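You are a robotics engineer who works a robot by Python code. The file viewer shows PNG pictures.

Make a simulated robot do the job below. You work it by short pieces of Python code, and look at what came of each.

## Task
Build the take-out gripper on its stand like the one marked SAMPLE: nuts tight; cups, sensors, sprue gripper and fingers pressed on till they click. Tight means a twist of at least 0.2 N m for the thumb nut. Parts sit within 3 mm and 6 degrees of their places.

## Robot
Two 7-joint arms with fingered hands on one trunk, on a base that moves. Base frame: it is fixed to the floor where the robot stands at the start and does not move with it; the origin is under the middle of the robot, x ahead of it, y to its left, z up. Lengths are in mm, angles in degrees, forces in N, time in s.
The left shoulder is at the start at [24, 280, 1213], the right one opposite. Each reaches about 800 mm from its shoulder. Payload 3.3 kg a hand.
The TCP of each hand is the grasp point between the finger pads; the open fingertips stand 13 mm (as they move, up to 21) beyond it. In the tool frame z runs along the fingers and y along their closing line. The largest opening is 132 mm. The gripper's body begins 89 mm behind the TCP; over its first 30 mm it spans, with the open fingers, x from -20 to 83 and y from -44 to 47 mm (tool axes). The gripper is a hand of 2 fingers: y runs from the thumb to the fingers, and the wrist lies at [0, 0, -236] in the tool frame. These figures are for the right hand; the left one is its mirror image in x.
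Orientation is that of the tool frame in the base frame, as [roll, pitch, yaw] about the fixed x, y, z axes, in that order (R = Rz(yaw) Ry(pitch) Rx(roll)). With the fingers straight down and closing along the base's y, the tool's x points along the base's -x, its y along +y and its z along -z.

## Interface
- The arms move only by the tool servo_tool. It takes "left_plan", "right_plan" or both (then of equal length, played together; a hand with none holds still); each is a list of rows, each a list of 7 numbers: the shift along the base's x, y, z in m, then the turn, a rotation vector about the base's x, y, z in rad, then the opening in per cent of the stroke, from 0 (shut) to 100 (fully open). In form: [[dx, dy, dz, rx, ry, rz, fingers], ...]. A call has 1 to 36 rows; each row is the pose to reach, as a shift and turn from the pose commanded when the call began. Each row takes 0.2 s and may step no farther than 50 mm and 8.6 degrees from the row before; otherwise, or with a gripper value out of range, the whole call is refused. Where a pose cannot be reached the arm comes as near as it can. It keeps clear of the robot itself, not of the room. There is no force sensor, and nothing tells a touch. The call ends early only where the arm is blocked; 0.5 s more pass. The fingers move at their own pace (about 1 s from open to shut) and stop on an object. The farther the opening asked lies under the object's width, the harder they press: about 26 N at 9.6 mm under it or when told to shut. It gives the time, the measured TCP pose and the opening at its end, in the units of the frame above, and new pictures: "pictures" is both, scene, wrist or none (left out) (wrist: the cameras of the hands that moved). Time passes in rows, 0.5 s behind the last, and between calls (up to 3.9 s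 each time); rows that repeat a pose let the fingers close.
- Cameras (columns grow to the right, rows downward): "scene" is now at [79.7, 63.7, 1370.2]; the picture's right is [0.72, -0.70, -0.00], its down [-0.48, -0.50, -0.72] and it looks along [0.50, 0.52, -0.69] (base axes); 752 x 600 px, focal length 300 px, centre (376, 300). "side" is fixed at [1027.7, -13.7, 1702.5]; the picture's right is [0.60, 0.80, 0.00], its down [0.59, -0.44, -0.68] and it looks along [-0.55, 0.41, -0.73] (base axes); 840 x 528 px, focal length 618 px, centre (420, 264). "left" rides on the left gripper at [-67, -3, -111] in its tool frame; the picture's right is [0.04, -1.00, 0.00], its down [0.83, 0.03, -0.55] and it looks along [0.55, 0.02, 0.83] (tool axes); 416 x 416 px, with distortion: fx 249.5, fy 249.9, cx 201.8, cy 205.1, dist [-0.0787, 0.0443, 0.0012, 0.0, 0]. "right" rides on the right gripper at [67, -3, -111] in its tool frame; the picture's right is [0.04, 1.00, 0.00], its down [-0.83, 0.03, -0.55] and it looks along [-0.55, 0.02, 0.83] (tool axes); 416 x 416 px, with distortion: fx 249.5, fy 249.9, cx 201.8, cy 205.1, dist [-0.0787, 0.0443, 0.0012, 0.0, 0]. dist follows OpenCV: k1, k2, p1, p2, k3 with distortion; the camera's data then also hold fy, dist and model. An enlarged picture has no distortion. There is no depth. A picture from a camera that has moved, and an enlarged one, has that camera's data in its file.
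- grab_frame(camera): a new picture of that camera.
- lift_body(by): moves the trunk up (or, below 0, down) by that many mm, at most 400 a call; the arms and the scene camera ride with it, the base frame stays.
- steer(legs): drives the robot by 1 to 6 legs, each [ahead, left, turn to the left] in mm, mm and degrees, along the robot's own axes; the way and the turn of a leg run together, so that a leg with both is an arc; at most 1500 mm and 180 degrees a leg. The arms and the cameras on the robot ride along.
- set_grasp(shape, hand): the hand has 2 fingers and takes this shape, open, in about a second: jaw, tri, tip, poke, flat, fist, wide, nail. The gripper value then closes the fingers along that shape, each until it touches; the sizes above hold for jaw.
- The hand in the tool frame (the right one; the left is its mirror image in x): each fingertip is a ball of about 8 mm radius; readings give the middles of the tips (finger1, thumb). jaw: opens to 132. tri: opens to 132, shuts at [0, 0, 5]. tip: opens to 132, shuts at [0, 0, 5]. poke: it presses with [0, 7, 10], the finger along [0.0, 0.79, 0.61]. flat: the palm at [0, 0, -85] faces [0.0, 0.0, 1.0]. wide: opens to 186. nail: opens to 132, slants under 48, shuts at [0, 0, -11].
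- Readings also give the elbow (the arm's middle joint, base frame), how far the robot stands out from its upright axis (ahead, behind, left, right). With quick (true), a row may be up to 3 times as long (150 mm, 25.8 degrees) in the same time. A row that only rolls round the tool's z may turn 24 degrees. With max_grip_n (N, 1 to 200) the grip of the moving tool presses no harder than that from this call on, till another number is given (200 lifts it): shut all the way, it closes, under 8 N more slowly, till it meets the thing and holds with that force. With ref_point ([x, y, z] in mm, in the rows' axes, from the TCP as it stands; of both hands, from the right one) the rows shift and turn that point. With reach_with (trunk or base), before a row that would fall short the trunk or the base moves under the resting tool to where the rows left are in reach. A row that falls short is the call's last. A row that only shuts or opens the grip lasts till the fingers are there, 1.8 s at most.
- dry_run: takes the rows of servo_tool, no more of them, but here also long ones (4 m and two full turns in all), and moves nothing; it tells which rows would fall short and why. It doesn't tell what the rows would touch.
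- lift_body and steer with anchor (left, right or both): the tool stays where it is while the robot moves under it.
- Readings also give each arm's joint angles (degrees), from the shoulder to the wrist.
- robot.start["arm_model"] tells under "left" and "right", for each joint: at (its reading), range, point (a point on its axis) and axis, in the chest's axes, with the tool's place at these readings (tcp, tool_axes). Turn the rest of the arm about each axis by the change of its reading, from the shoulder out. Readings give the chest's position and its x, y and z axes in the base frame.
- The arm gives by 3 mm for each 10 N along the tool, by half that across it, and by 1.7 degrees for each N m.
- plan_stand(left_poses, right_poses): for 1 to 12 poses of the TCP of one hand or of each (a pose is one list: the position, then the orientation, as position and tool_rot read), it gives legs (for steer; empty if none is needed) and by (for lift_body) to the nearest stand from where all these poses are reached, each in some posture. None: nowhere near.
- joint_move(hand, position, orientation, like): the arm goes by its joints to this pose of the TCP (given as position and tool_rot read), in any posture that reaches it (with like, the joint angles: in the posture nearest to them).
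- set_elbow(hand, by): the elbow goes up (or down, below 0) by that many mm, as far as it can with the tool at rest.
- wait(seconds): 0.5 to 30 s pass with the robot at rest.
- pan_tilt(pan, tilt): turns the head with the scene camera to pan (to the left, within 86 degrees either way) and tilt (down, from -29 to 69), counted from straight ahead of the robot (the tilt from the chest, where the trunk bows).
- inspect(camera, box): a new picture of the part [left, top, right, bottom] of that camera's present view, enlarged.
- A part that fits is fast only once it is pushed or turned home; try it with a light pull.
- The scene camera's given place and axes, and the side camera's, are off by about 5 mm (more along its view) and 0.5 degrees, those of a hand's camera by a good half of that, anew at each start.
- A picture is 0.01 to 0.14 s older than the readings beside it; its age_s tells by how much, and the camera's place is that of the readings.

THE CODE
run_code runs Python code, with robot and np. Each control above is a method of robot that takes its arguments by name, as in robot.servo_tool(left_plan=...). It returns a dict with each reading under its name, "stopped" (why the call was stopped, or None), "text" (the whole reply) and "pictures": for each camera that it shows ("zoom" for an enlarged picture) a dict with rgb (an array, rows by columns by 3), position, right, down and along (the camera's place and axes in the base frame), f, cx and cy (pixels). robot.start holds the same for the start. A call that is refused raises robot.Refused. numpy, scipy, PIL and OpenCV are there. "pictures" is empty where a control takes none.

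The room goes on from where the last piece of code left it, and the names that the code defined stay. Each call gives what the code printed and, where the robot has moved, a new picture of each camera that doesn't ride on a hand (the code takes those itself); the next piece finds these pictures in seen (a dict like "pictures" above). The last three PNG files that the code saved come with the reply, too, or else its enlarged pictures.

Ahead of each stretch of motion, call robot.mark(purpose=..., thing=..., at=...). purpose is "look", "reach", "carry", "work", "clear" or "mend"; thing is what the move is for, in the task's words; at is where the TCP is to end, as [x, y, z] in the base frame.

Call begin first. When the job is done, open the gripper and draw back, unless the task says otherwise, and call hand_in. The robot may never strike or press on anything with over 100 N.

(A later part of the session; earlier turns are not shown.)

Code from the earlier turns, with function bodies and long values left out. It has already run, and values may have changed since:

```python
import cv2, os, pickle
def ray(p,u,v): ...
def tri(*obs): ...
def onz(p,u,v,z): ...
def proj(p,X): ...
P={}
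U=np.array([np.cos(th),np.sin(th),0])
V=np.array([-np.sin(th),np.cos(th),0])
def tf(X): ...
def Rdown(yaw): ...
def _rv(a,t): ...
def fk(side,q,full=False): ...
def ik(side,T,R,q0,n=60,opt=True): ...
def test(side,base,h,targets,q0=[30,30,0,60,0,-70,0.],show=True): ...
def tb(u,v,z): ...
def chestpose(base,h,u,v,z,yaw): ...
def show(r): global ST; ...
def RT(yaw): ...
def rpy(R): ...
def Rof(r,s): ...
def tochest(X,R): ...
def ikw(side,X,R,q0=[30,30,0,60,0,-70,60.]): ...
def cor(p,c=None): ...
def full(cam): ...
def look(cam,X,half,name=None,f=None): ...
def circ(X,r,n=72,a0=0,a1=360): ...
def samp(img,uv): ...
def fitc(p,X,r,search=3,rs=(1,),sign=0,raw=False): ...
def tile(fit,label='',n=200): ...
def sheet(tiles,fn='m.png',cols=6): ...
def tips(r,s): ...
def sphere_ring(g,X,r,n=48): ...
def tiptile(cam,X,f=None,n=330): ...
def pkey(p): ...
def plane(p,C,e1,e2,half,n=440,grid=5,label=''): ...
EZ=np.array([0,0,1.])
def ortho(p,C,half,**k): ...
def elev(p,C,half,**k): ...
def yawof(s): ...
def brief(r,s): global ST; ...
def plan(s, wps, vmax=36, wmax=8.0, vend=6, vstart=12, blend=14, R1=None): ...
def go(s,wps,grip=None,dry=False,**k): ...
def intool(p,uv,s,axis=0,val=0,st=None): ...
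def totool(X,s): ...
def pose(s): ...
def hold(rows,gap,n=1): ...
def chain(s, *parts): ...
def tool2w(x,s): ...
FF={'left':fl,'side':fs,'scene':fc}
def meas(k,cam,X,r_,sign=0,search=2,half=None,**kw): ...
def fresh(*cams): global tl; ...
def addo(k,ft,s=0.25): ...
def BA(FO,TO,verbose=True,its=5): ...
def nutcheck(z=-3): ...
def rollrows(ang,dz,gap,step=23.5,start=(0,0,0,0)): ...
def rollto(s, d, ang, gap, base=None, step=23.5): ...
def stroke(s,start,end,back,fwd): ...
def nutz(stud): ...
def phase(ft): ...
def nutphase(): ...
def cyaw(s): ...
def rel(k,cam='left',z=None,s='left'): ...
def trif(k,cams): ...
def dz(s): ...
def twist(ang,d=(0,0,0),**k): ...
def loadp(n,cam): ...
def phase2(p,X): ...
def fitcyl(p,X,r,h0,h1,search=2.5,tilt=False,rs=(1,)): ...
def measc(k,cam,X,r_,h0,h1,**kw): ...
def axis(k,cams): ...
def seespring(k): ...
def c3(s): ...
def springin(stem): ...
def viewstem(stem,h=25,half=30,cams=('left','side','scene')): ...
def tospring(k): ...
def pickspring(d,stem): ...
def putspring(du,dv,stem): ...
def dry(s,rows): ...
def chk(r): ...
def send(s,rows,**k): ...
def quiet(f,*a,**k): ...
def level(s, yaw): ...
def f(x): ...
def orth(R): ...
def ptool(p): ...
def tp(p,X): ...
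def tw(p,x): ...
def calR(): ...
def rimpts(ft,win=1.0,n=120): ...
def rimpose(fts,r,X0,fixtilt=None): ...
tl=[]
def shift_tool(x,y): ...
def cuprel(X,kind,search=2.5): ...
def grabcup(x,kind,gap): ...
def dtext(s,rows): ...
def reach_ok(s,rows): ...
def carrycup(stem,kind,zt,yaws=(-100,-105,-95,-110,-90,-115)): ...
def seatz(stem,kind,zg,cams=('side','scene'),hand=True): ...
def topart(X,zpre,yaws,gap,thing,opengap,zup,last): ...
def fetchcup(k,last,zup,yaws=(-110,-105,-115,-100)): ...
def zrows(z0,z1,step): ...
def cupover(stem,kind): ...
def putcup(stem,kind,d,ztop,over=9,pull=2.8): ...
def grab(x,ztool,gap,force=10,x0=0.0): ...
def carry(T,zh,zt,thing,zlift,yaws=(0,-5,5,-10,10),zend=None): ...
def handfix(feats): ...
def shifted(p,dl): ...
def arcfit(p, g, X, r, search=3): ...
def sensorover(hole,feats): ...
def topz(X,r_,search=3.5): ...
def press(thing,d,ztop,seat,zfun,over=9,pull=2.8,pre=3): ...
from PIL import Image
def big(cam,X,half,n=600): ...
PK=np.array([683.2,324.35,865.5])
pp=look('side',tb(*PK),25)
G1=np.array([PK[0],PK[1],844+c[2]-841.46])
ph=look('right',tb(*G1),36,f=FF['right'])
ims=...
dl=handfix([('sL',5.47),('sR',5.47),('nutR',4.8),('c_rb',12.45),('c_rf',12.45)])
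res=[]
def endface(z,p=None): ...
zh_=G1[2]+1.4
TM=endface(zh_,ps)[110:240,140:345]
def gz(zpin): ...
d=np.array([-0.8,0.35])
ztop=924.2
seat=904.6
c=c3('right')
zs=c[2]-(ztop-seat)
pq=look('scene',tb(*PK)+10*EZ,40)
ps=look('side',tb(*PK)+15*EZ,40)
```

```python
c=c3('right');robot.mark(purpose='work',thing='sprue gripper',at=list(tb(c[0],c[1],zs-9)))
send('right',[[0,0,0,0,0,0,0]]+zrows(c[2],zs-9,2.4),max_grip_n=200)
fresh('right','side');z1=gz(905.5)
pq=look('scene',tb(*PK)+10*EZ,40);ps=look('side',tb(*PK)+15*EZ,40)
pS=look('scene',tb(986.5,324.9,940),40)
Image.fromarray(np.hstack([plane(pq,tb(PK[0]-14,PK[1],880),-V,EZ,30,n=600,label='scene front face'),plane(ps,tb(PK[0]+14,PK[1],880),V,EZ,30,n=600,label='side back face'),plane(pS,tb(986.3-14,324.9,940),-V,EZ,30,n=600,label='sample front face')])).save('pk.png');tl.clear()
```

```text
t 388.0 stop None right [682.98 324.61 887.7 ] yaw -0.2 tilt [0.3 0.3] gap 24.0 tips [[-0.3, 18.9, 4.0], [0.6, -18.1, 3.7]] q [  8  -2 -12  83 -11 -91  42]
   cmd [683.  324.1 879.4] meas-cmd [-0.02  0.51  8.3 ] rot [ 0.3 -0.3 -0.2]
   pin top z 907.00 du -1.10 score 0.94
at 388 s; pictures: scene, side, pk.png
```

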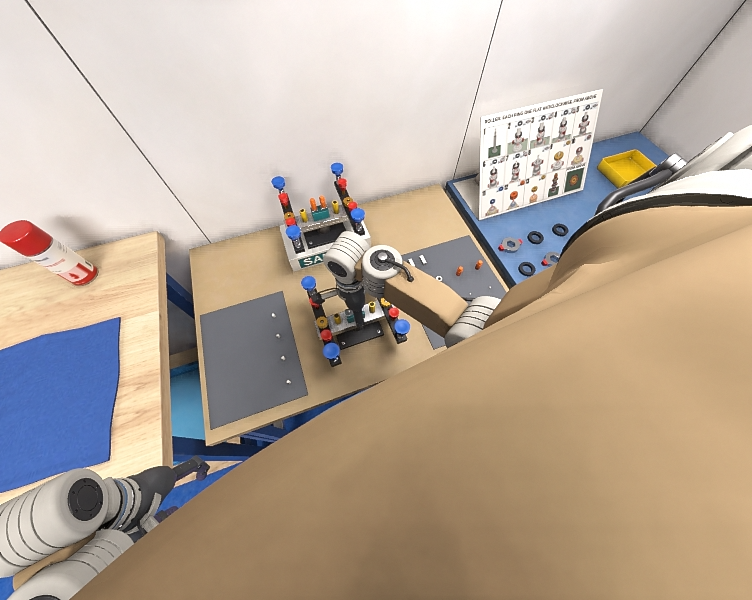

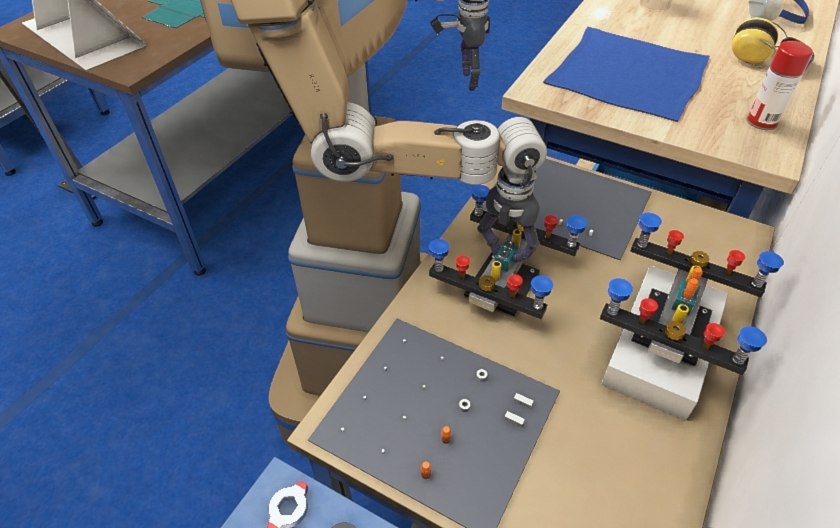

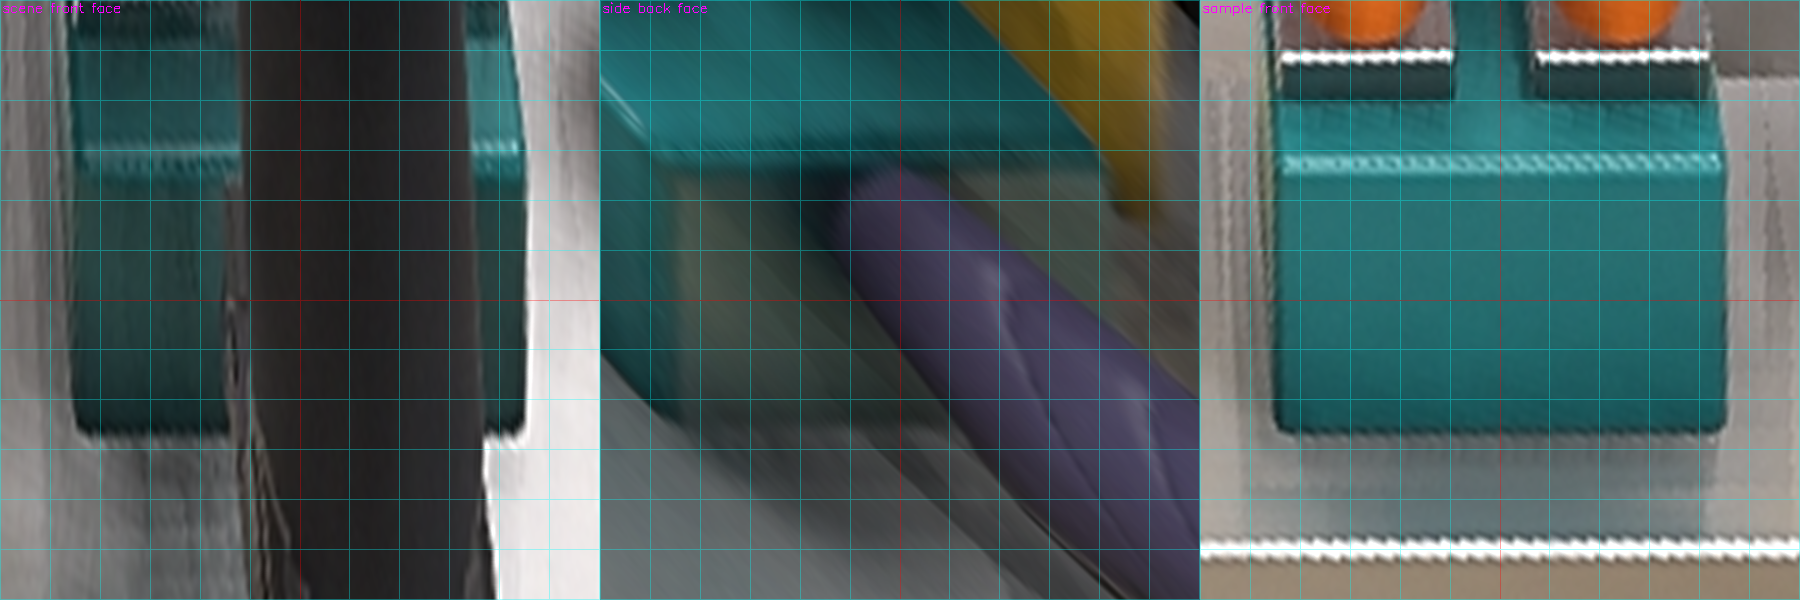

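```python
c=c3('right');robot.mark(purpose='work',thing='sprue gripper',at=list(tb(c[0],c[1],893)))
send('right',zrows(c[2],892.8,3),max_grip_n=5)
fresh('right','side');z2=gz(907)
pq=look('scene',tb(*PK)+10*EZ,40);ps=look('side',tb(*PK)+15*EZ,40)
Image.fromarray(np.hstack([plane(pq,tb(PK[0]-14,PK[1],880),-V,EZ,30,n=600,label='scene front face'),plane(ps,tb(PK[0]+14,PK[1],880),V,EZ,30,n=600,label='side back face')])).save('pk.png');tl.clear()
```

```text
t 389.4 stop None right [681.71 324.96 891.2 ] yaw -0.2 tilt [0.2 0.2] gap 23.2 tips [[0.5, 20.1, 5.4], [-0.3, -20.0, 4.2]] q [  8  -2 -12  84 -11 -92  41]
   cmd [683.  324.1 892.8] meas-cmd [-1.29  0.86 -1.6 ] rot [ 0.2 -0.2 -0.2]
   pin top z 907.00 du -1.10 score 0.95
at 389 s; pictures: scene, side, pk.png
```

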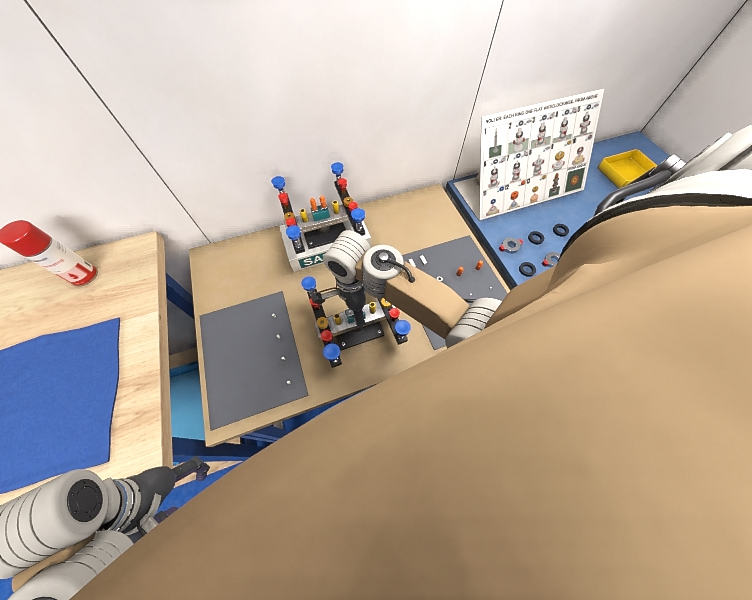

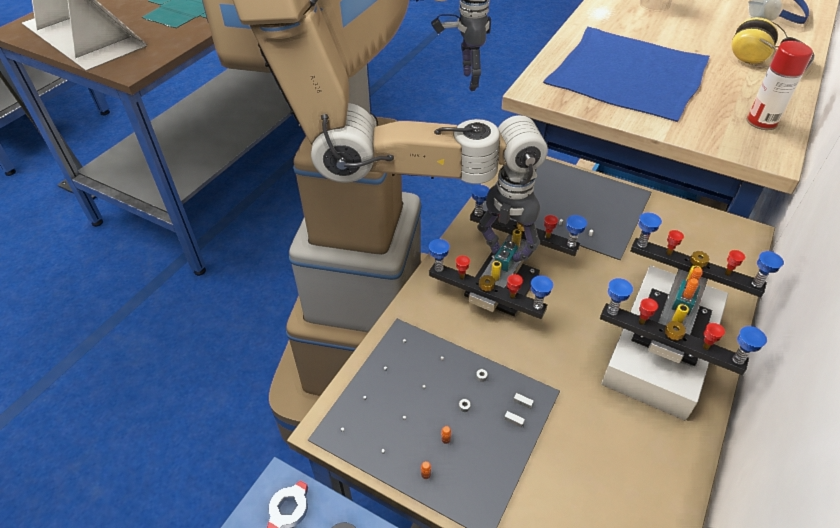

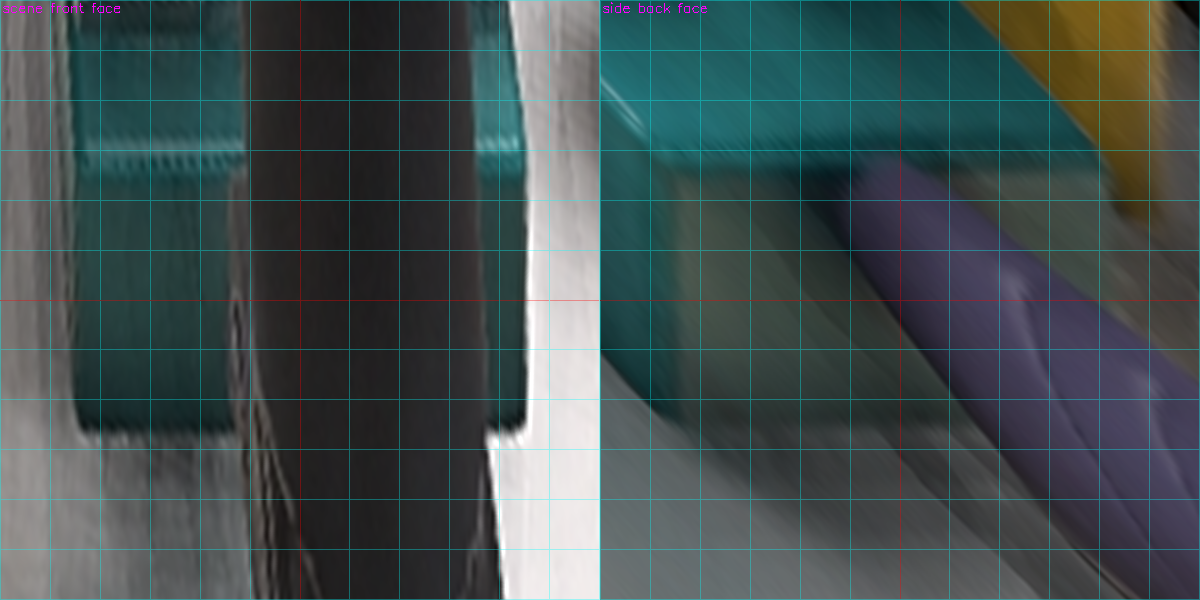

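```python
tl.clear()
dl=handfix([('sL',5.47),('sR',5.47),('nutR',4.8),('c_rb',12.45),('c_rf',12.45)])
for nm,sgn in (('pL',1),('pR',-1)):
    X=tb(PK[0],PK[1]+13*sgn,906.5)
    a=quiet(meas,'pin','right',X-dl,1.4,search=2,half=6);b=quiet(meas,'pin','side',X,1.45,search=1,half=6)
    T,e=tri((shifted(a['p'],dl),*a['uv']),(cor(b['p']),*b['uv']));print(tf(T),e,a['r'],b['r'],'hand only',tf(a['X']+dl),'side only',tf(b['X']))
sheet(tl)
ims=[]
for k in ('f1','f2'):
    for cam in ('side','scene'):
        X=P[k]-18*EZ;ims.append(elev(look(cam,X,28),X,26,n=440,label=k+' '+cam))
X=tb(986.3,324.9,975);p=look('scene',X,35);S1=plane(p,X,-V,EZ,26,n=440,label='sample scene')
S2=elev(look('side',tb(986.3,311.9,975),30),tb(986.3,311.9,975),26,n=440,label='sample side')
Image.fromarray(np.vstack([np.hstack(ims[:2]+[S1]),np.hstack(ims[2:]+[S2])])).save('f.png')
```

```text
sL [0.26 0.99] r 5.51 sc 10.2 True
   sR [-0.02  1.64] r 5.60 sc 14.7 True
   nutR [0.2  2.25] r 4.79 sc 9.1 True
   c_rb [-0.75  3.51] r 12.16 sc 8.1 True
   c_rf [0.94 3.83] r 12.21 sc 7.7 True
  hand camera shift [-0.14 -0.62  1.31] res [ 0.11  0.12 -0.01 -0.04 -0.25  0.24  0.11 -0.04  0.12 -0.    0.09 -0.14 -0.17  0.1  -0.25]
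[682.93 336.64 905.22] [0.25, 0.25] 1.2991563206207006 0.7133140036528621 hand only [683.16 337.45 906.5 ] side only [683.07 335.38 906.5 ]
[682.8  310.62 905.3 ] [0.35, 0.35] 1.401214839753985 0.7029914690882981 hand only [683.12 311.75 906.5 ] side only [682.82 309.49 906.5 ]
at 389 s; pictures: m.png, f.png
```

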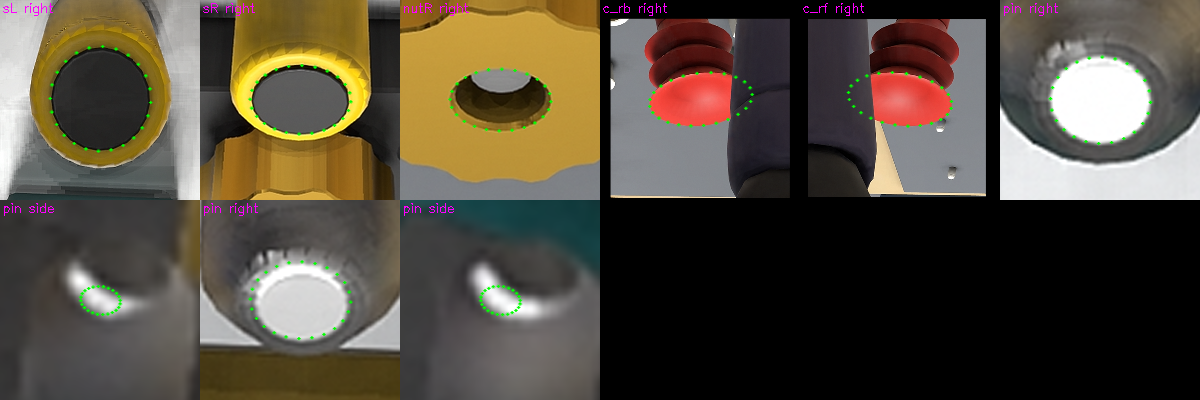

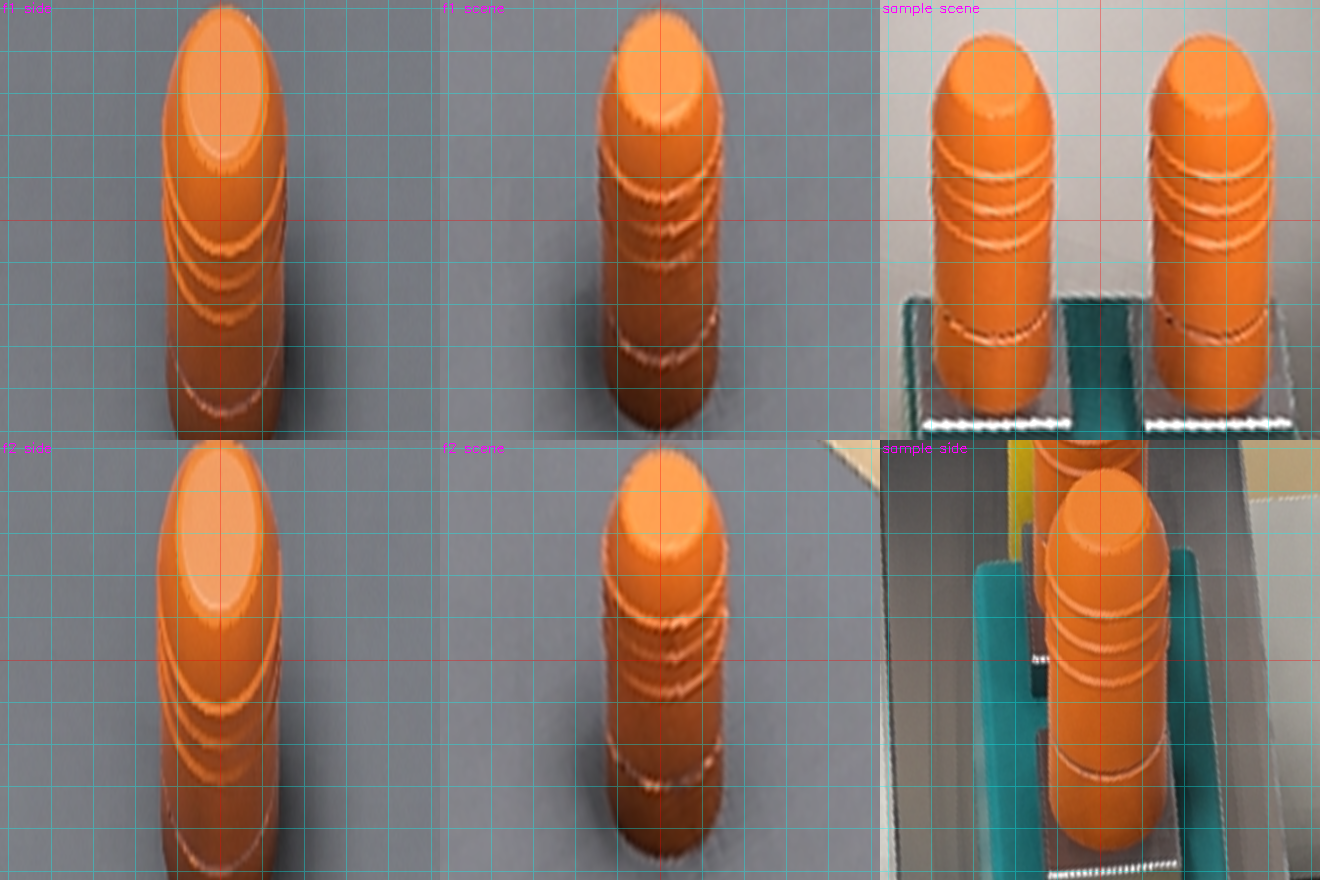

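```python
P['pL']=tb(683.15,337.4,906.5);P['pR']=tb(683.15,311.4,906.5)
tl.clear();fresh('side','scene')
for k,X in (('f1',tb(737.9,-14.3,838.3)),('f2',tb(738.1,-79,838.3)),('Sf1',tb(986.6,337.6,992.4)),('Sf2',tb(986.8,311.7,992.4))):
    a=quiet(meas,k,'side',X,5.0,search=2.5);b=quiet(meas,k,'scene',X,5.0,search=2.5)
    T,e=tri((cor(a['p']),*a['uv']),(cor(b['p']),*b['uv']));print(k,tf(T),e,a['r'],b['r'],a['score'],b['score']);P[k]=T
sheet(tl)
```

```text
f1 [738.51 -14.62 838.96] [0.19, 0.19] 5.220885677911881 5.122818643539812 7.466854992807048 8.626311684652737
f2 [738.22 -79.26 839.24] [0.07, 0.07] 4.871246060970874 5.171707328650773 7.316601085941294 8.472088653788667
Sf1 [986.76 337.97 992.54] [0.77, 0.77] 4.97373579899576 5.245084569966827 7.213509117670081 7.90017666598847
Sf2 [986.92 311.87 992.07] [0.46, 0.46] 5.293350089689214 5.235338432545655 6.87890289502291 7.551034709476069
at 389 s; pictures: m.png
```

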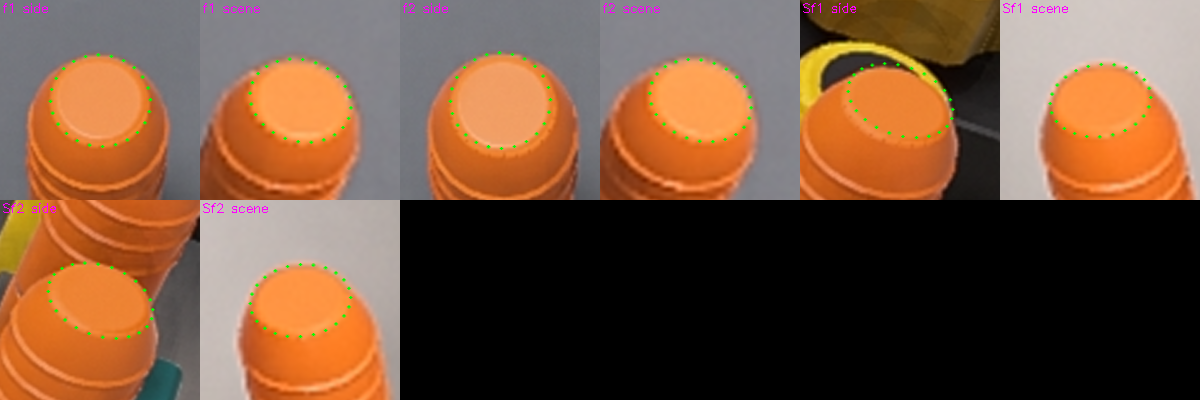

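```python
P['f1']=tb(738.4,-14.6,838.8);P['f2']=tb(738.25,-79.3,838.9)
topart(tf(P['f1']),853,(0,-5,5,-10),28,'finger',42,948,'sprue gripper')
print(c3('right'),cyaw('right'))
fresh('right','side');tl.clear();ft=meas('f1','right',P['f1'],5.1,search=3); x=tp(ft['p'],ft['X']);print(x)
meas('f1','side',P['f1'],5.1,search=2)
tl.append(cv2.resize(look('right',P['f1']-12*EZ,25)['rgb'],(200,200)))
sheet(tl)
```

```text
t 390.4 stop None right [682.16 324.98 893.  ] yaw -0.2 tilt [0.2 0.2] gap 40.5 tips [[0.0, 28.6, 5.2], [-0.5, -28.7, 4.1]] q [  8  -2 -12  85 -11 -92  41]
   cmd [683.  324.1 892.8] meas-cmd [-0.84  0.88  0.2 ] rot [ 0.2 -0.2 -0.2]
t 394.5 stop None right [736.88 -14.34 851.9 ] yaw -0.2 tilt [0.2 0.3] gap 28.9 tips [[0.0, 22.0, 5.3], [-0.4, -23.2, 4.7]] q [ 11  14  42  63 -17 -80  -8]
   cmd [738.4 -14.6 853. ] meas-cmd [-1.52  0.26 -1.1 ] rot [ 0.3 -0.2 -0.2]
[738.4 -14.6 853. ] 0.0
f1 right [740.02 -13.94 838.8 ] r 5.22 d [1.62 0.66] tool [ 0.34  3.1  13.11] sc 7.0
[-0.42  1.4  14.17]
f1 side [738.84 -14.01 838.8 ] r 5.06 d [0.44 0.59] tool [ 0.27  1.92 13.11] sc 5.4
at 395 s; pictures: scene, side, m.png
```

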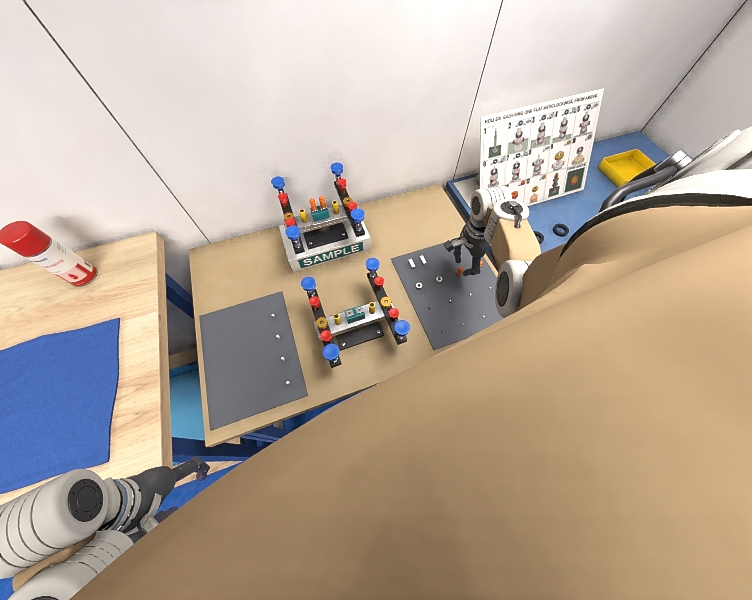

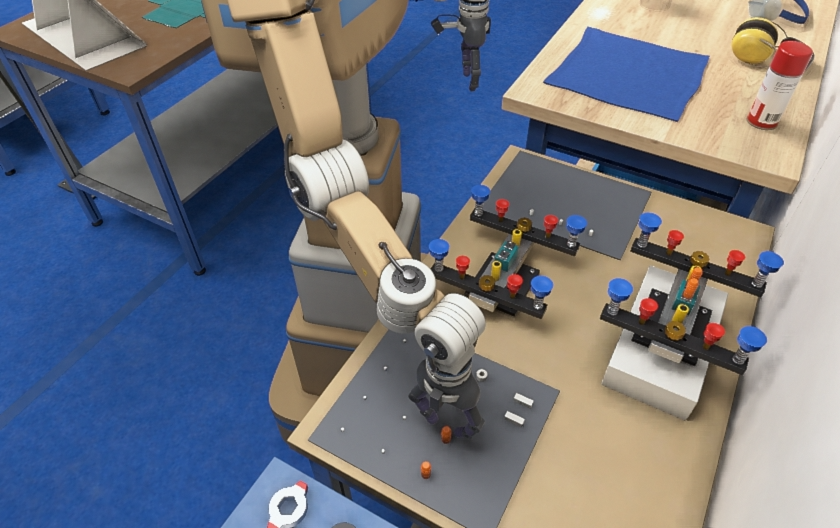

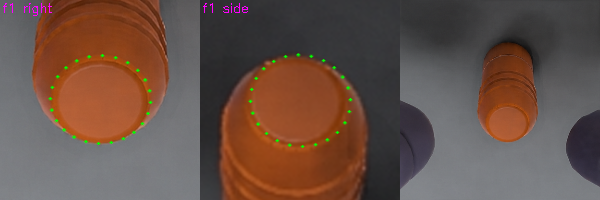

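```python
robot.mark(purpose='reach',thing='finger',at=list(tb(738.4,-14.6,833)))
grab(x,-5.8,27)
fresh('right','side','scene');tl.clear()
ft=meas('f1','right',P['f1'],5.1,search=3);print(tp(ft['p'],ft['X']));sheet(tl)
pq=look('scene',tb(*PK)+25*EZ,40);ps=look('side',tb(*PK)+25*EZ,30)
Image.fromarray(np.hstack([plane(pq,tb(PK[0]-14,PK[1],885),-V,EZ,30,n=600,label='scene front face'),ortho(pq,tb(PK[0],PK[1],906.5),30,n=600,label='scene 906.5'),ortho(ps,tb(PK[0],PK[1],906.5),30,n=600,label='side 906.5')])).save('pk.png')
```

```text
t 396.7 stop None right [739.1 -15.  834.2] yaw -0.2 tilt [0.2 0.3] gap 11.1 tips [[-0.6, 13.5, 5.5], [-0.5, -13.4, 3.7]] q [ 12  16  40  56 -16 -75  -8]
   cmd [739.8  -15.02 833.03] meas-cmd [-0.71  0.02  1.17] rot [ 0.3 -0.2 -0.2]
f1 right [740.28 -16.09 838.8 ] r 5.21 d [ 1.88 -1.49] tool [-1.06  1.2  -4.6 ] sc 6.9
[-1.31  0.33 -5.88]
at 397 s; pictures: scene, side, m.png, pk.png
```

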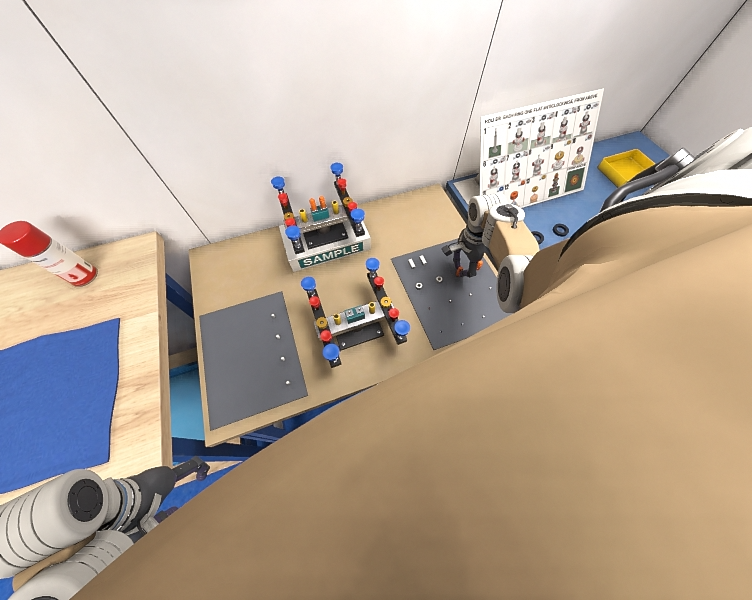

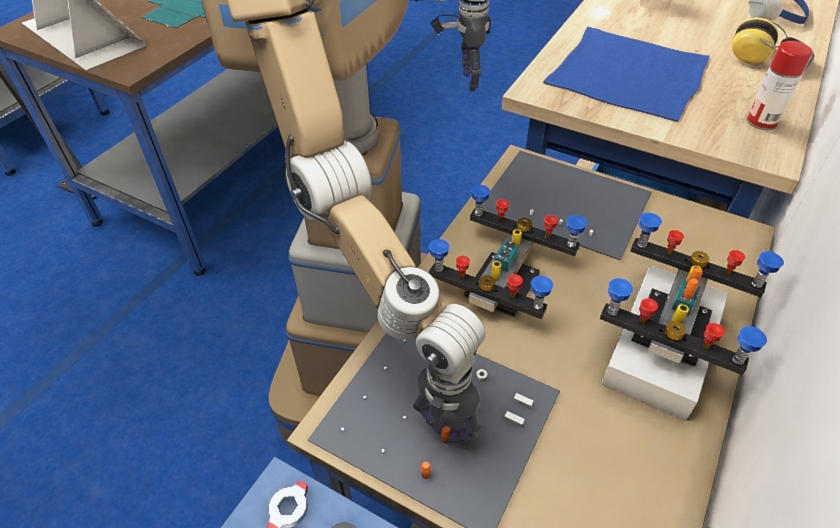

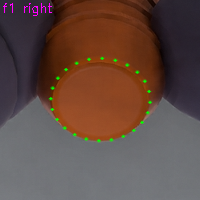

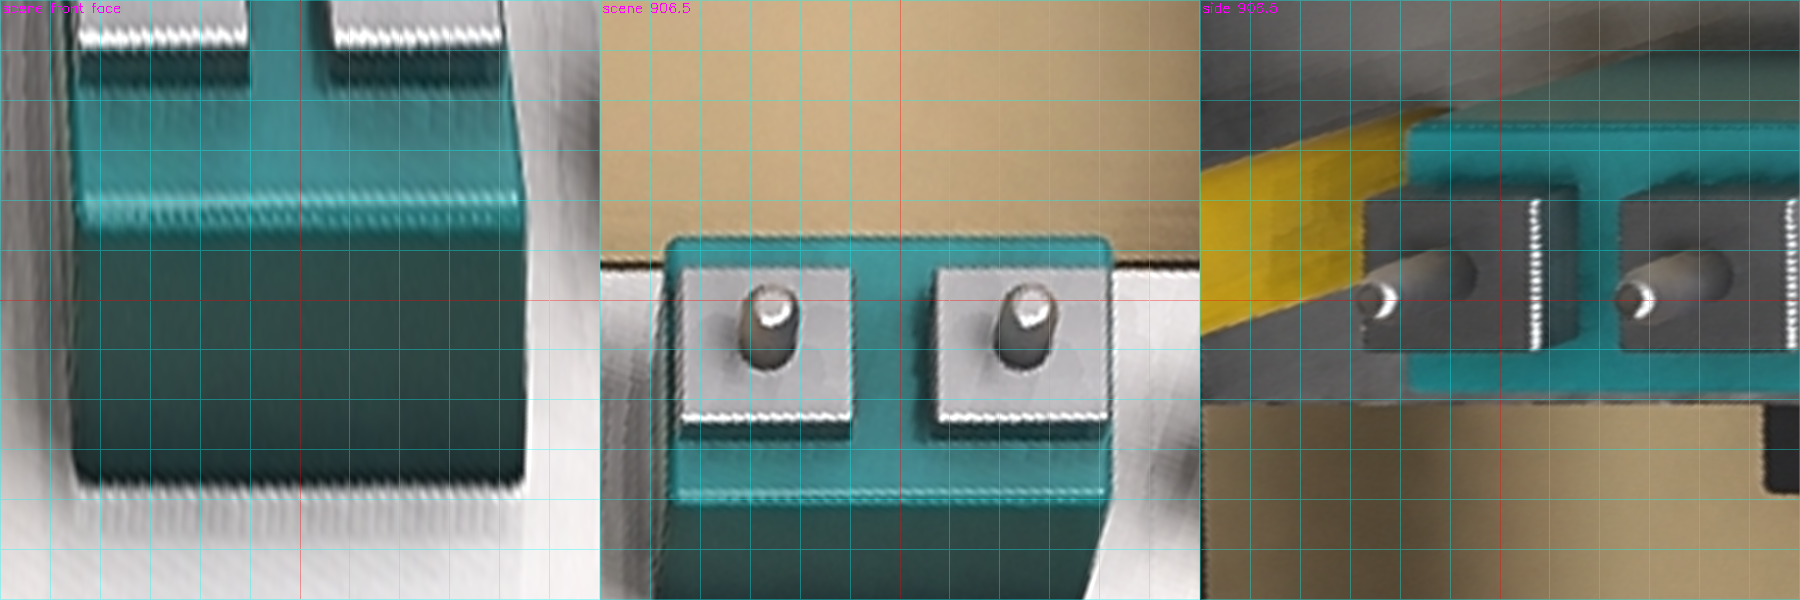

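```python
carry(tf(P['pL'])+[0,1.0,0],941.5,962,'finger',868,yaws=(0,),zend=927)
def fingerover(pin,feats,L=34.0,rb=6.9):
    fresh('right','side');tl.clear();dl=handfix(feats)
    Xt=tw(FF['right'],(-1,0.3,-5.8));a=quiet(meas,'ft','right',Xt,5.15,search=2.5);b=quiet(meas,'ft','side',Xt+dl,5.1,search=2.5)
    T,e=tri((shifted(a['p'],dl),*a['uv']),(cor(b['p']),*b['uv']));print('top',tf(T),e,'r',a['r'],b['r'],'in tool',tp(a['p'],T-dl))
    F=T-(L-.5)*EZ;pa=look('right',F-dl,14,f=FF['right']);pb=look('side',F,14,f=FF['side']);ga=shifted(pa,dl);gb=cor(pb)
    B,e=tri((ga,*arcfit(pa,ga,F,rb)),(gb,*arcfit(pb,gb,F,rb)));n=(T-B)/np.linalg.norm(T-B);print('foot',tf(B),e,'length %.1f'%np.linalg.norm(T-B),'tilt',np.degrees(tf(n)[:2]))
    d=tf(P[pin]-B)[:2];print('move',d);sheet(tl);return d,T[2],np.degrees(tf(n)[:2])
d,ztop,t=fingerover('pL',[('sL',5.47),('sR',5.47),('nutR',4.8),('c_rb',12.45),('c_rf',12.45),('nutL',4.8)])
ps=look('side',P['pL']+15*EZ,30);pq=look('scene',P['pL']+15*EZ,30)
Image.fromarray(np.hstack([elev(ps,P['pL']+15*EZ,30,n=600,label='side'),elev(pq,P['pL']+15*EZ,30,n=600,label='scene'),cv2.resize(FF['right']['rgb'],(600,600))])).save('pk.png')
```

```text
t 400.4 stop None right [680.39 341.11 942.7 ] yaw -0.2 tilt [0.2 0.2] gap 11.1 tips [[0.3, 12.0, 5.3], [-0.3, -11.8, 4.0]] q [   9   -5  -12   93  -12 -103   43]
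   cmd [683.15 338.4  941.5 ] meas-cmd [-2.76  2.71  1.2 ] rot [ 0.2 -0.2 -0.2]
   sL [0.73 1.36] r 5.55 sc 10.7 True
   sR [0.71 1.06] r 5.61 sc 14.1 True
   nutR [1.06 1.24] r 4.85 sc 11.3 True
   c_rb [0.89 1.92] r 12.40 sc 11.0 True
   c_rf [1.08 2.07] r 12.39 sc 10.6 True
   nutL [0.4 1.5] r 4.03 sc 9.2 False
  hand camera shift [-0.89 -1.17  0.34] res [-0.18  0.02 -0.03 -0.06 -0.29  0.2   0.22 -0.05  0.15  0.1   0.21 -0.12 -0.07  0.15 -0.21]
top [682.45 339.02 949.15] [0.01, 0.01] r 5.144438893368079 5.315595162424285 in tool [-1.4   0.51 -6.35]
foot [682.41 339.06 915.82] [0.05, 0.05] length 33.3 tilt [ 0.08 -0.07]
move [ 0.74 -1.66]
at 400 s; pictures: scene, side, m.png, pk.png
```

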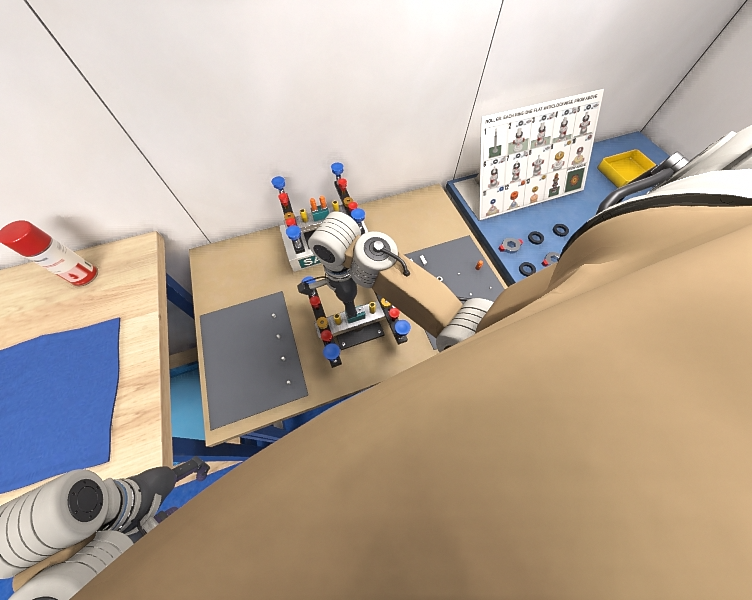

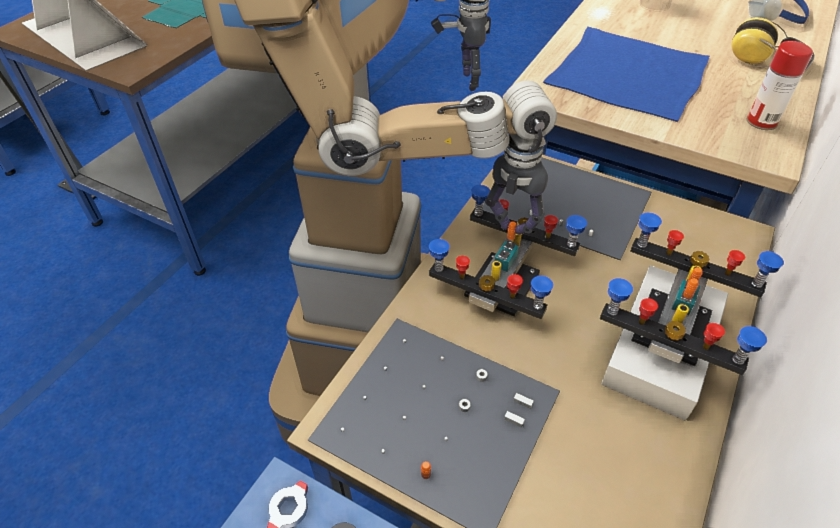

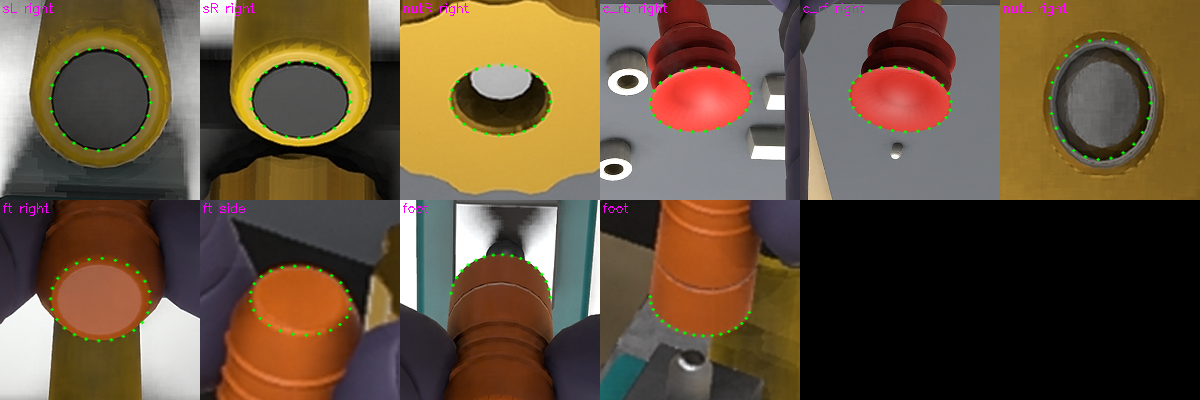

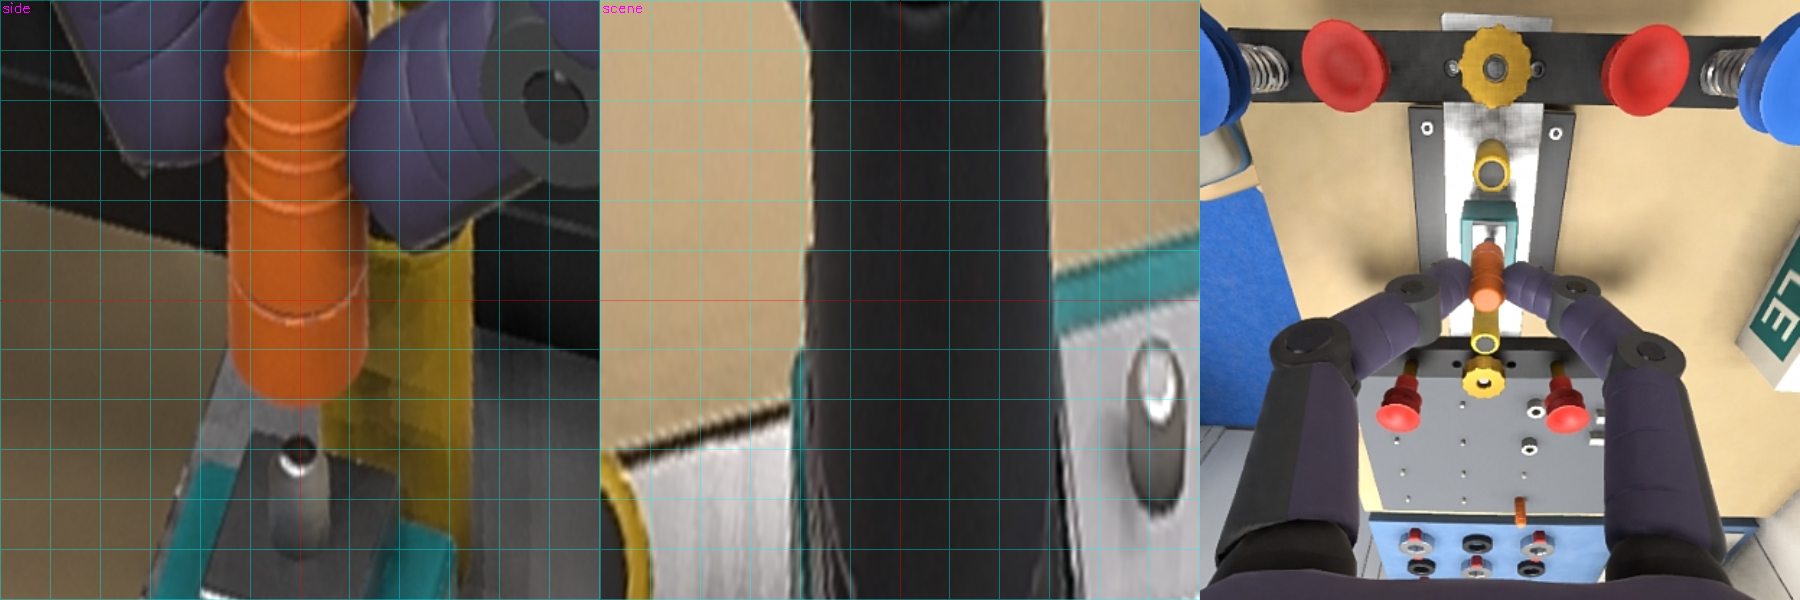

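```python
press('finger',d,ztop,931.9,lambda z:topz(np.r_[P['pL'][:2],z],5.2,search=2.5))
```

```text
t 402.1 stop None right [682.64 337.8  928.5 ] yaw -0.2 tilt [0.2 0.2] gap 11.1 tips [[0.3, 12.0, 5.3], [-0.3, -11.8, 4.0]] q [   9   -4  -12   90  -12 -100   43]
   cmd [683.89 336.74 927.25] meas-cmd [-1.25  1.07  1.25] rot [ 0.2 -0.2 -0.2]
   top z 932.83 off 0.23 r 5.40
t 403.5 stop None right [682.66 339.33 923.6 ] yaw -0.3 tilt [0.4 0.1] gap 11.4 tips [[-0.2, 10.8, 4.3], [0.1, -10.5, 3.0]] q [  9  -4 -12  88 -12 -98  43]
   cmd [683.89 336.74 915.25] meas-cmd [-1.23  2.59  8.35] rot [ 0.1 -0.4 -0.3]
   top z 931.05 off 0.23 r 5.38
t 404.8 stop None right [684.77 338.16 926.3 ] yaw -0.2 tilt [0.1 0.1] gap 9.9 tips [[-0.3, 11.9, 4.8], [0.1, -13.1, 4.8]] q [  9  -4 -12  90 -12 -99  43]
   cmd [683.89 336.74 926.19] meas-cmd [0.88 1.43 0.11] rot [ 0.1 -0.1 -0.2]
   top z 930.92 off 0.26 r 5.38
HOLDS
at 405 s; pictures: scene, side, m.png
```

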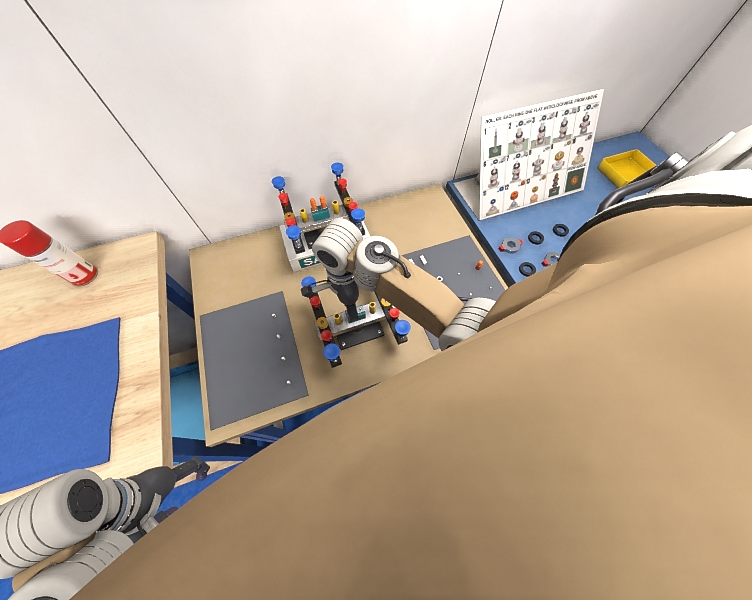

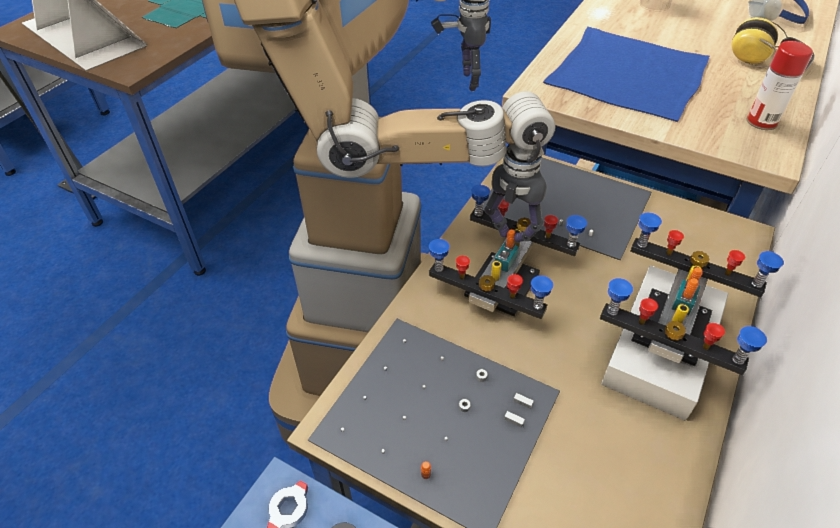

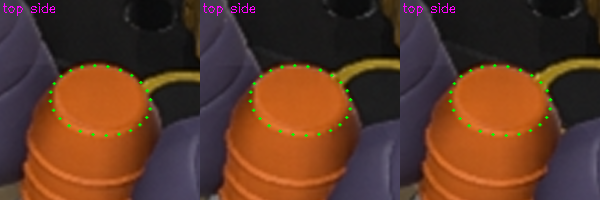

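```python
FEATS=[('sL',5.47),('sR',5.47),('nutR',4.8),('c_rb',12.45),('c_rf',12.45)]
def handz():
    fresh('right','side');dl=quiet(handfix,FEATS);X=tw(FF['right'],(0,0,0))+dl;print('TCP by hand camera',tf(X),'cmd',c3('right'));return dl
tl.clear();dl=handz()
a=quiet(meas,'ft','right',np.r_[P['pL'][:2],931.3]-dl,5.15,search=2);b=quiet(meas,'ft','side',np.r_[P['pL'][:2],931.3],5.2,search=2)
T,e=tri((shifted(a['p'],dl),*a['uv']),(cor(b['p']),*b['uv']));print('top',tf(T),e,'in tool',tp(a['p'],T-dl))
F=np.r_[P['pL'][:2],898.4];pa=look('right',F-dl,14,f=FF['right']);pb=look('side',F,14,f=FF['side']);ga=shifted(pa,dl);gb=cor(pb)
B,e=tri((ga,*arcfit(pa,ga,F,6.9)),(gb,*arcfit(pb,gb,F,6.9)));print('foot',tf(B),e);sheet(tl)
Image.fromarray(np.hstack([elev(look('side',F+15*EZ,30),F+15*EZ,25,n=600,label='mine'),elev(look('side',tb(986.9,311.9,973.4),30),tb(986.9,311.9,973.4),25,n=600,label='sample')])).save('pk.png')
```

```text
TCP by hand camera [683.38 337.69 926.22] cmd [683.89 336.74 926.19]
top [683.39 335.81 932.44] [0.01, 0.01] in tool [-1.86  0.03 -6.23]
foot [683.3  336.42 899.02] [0.03, 0.03]
at 405 s; pictures: m.png, pk.png
```

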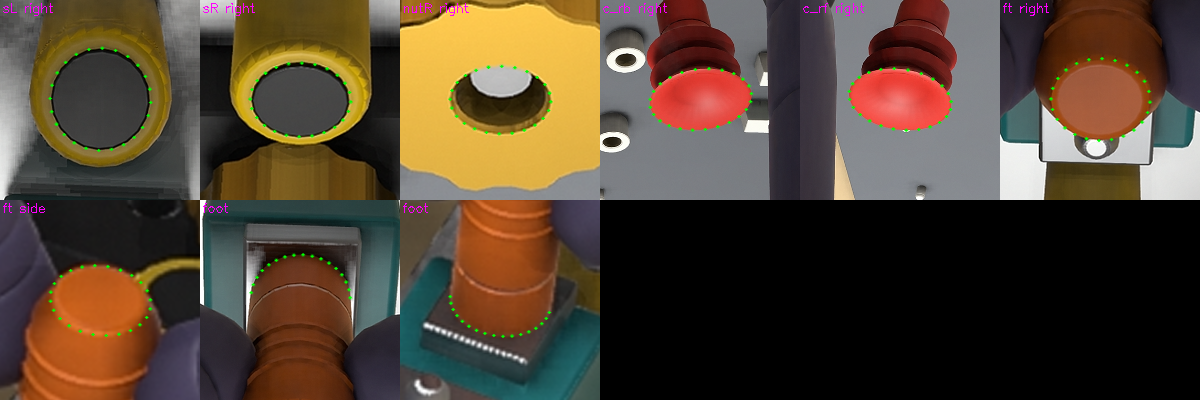

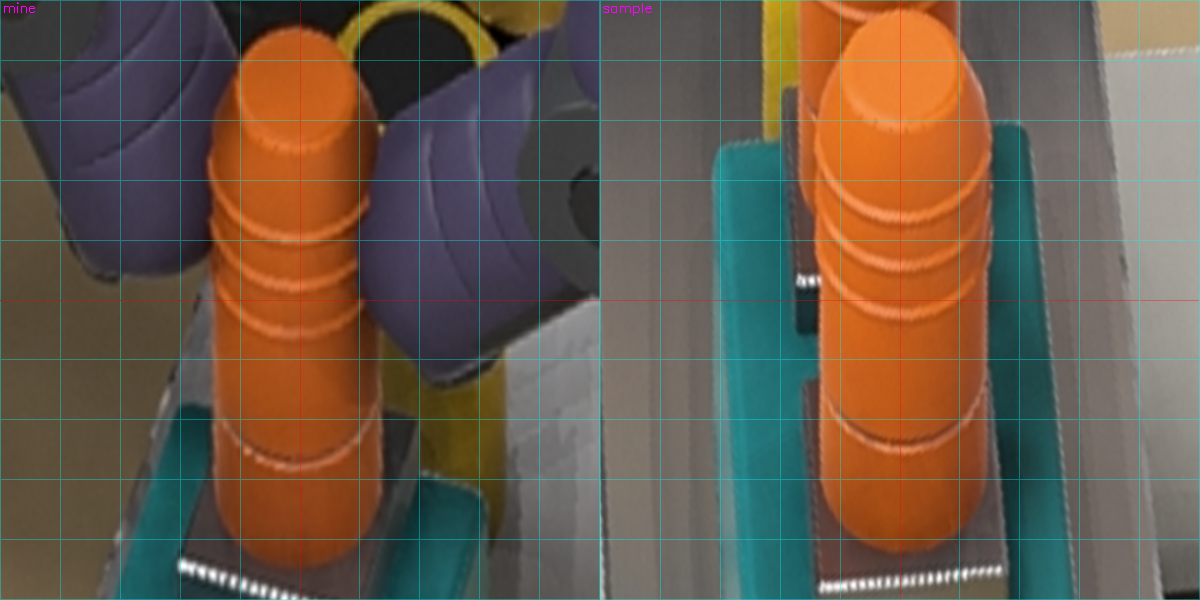

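```python
c=c3('right');robot.mark(purpose='work',thing='finger',at=list(tb(c[0],c[1],c[2]+2)))
send('right',zrows(0,2.0,2),max_grip_n=5)
def fstate(pin):
    tl.clear();dl=handz();tl.clear()
    a=quiet(meas,'ft','right',np.r_[P[pin][:2],932.4]-dl,5.15,search=2.5);b=quiet(meas,'ft','side',np.r_[P[pin][:2],932],5.2,search=2.5)
    T,e=tri((shifted(a['p'],dl),*a['uv']),(cor(b['p']),*b['uv']));print('top',tf(T),e,'in tool',tp(a['p'],T-dl))
    F=np.r_[P[pin][:2],T[2]-33.4];pa=look('right',F-dl,14,f=FF['right']);pb=look('side',F,14,f=FF['side']);ga=shifted(pa,dl);gb=cor(pb)
    B,e=tri((ga,*arcfit(pa,ga,F,6.9)),(gb,*arcfit(pb,gb,F,6.9)));print('foot',tf(B),e);sheet(tl);return T,B
T,B=fstate('pL')
```

```text
t 405.3 stop None right [684.36 336.27 928.  ] yaw -0.2 tilt [0.1 0.1] gap 10.1 tips [[0.1, 13.2, 4.6], [0.1, -13.1, 4.8]] q [   9   -4  -12   90  -12 -100   42]
   cmd [683.89 336.74 928.19] meas-cmd [ 0.47 -0.47 -0.19] rot [ 0.1 -0.1 -0.2]
TCP by hand camera [683.58 337.26 927.74] cmd [683.89 336.74 928.19]
top [683.8  335.11 934.04] [0.11, 0.11] in tool [-2.15  0.25 -6.3 ]
foot [683.55 336.04 900.53] [0.05, 0.05]
at 405 s; pictures: scene, side, m.png
```

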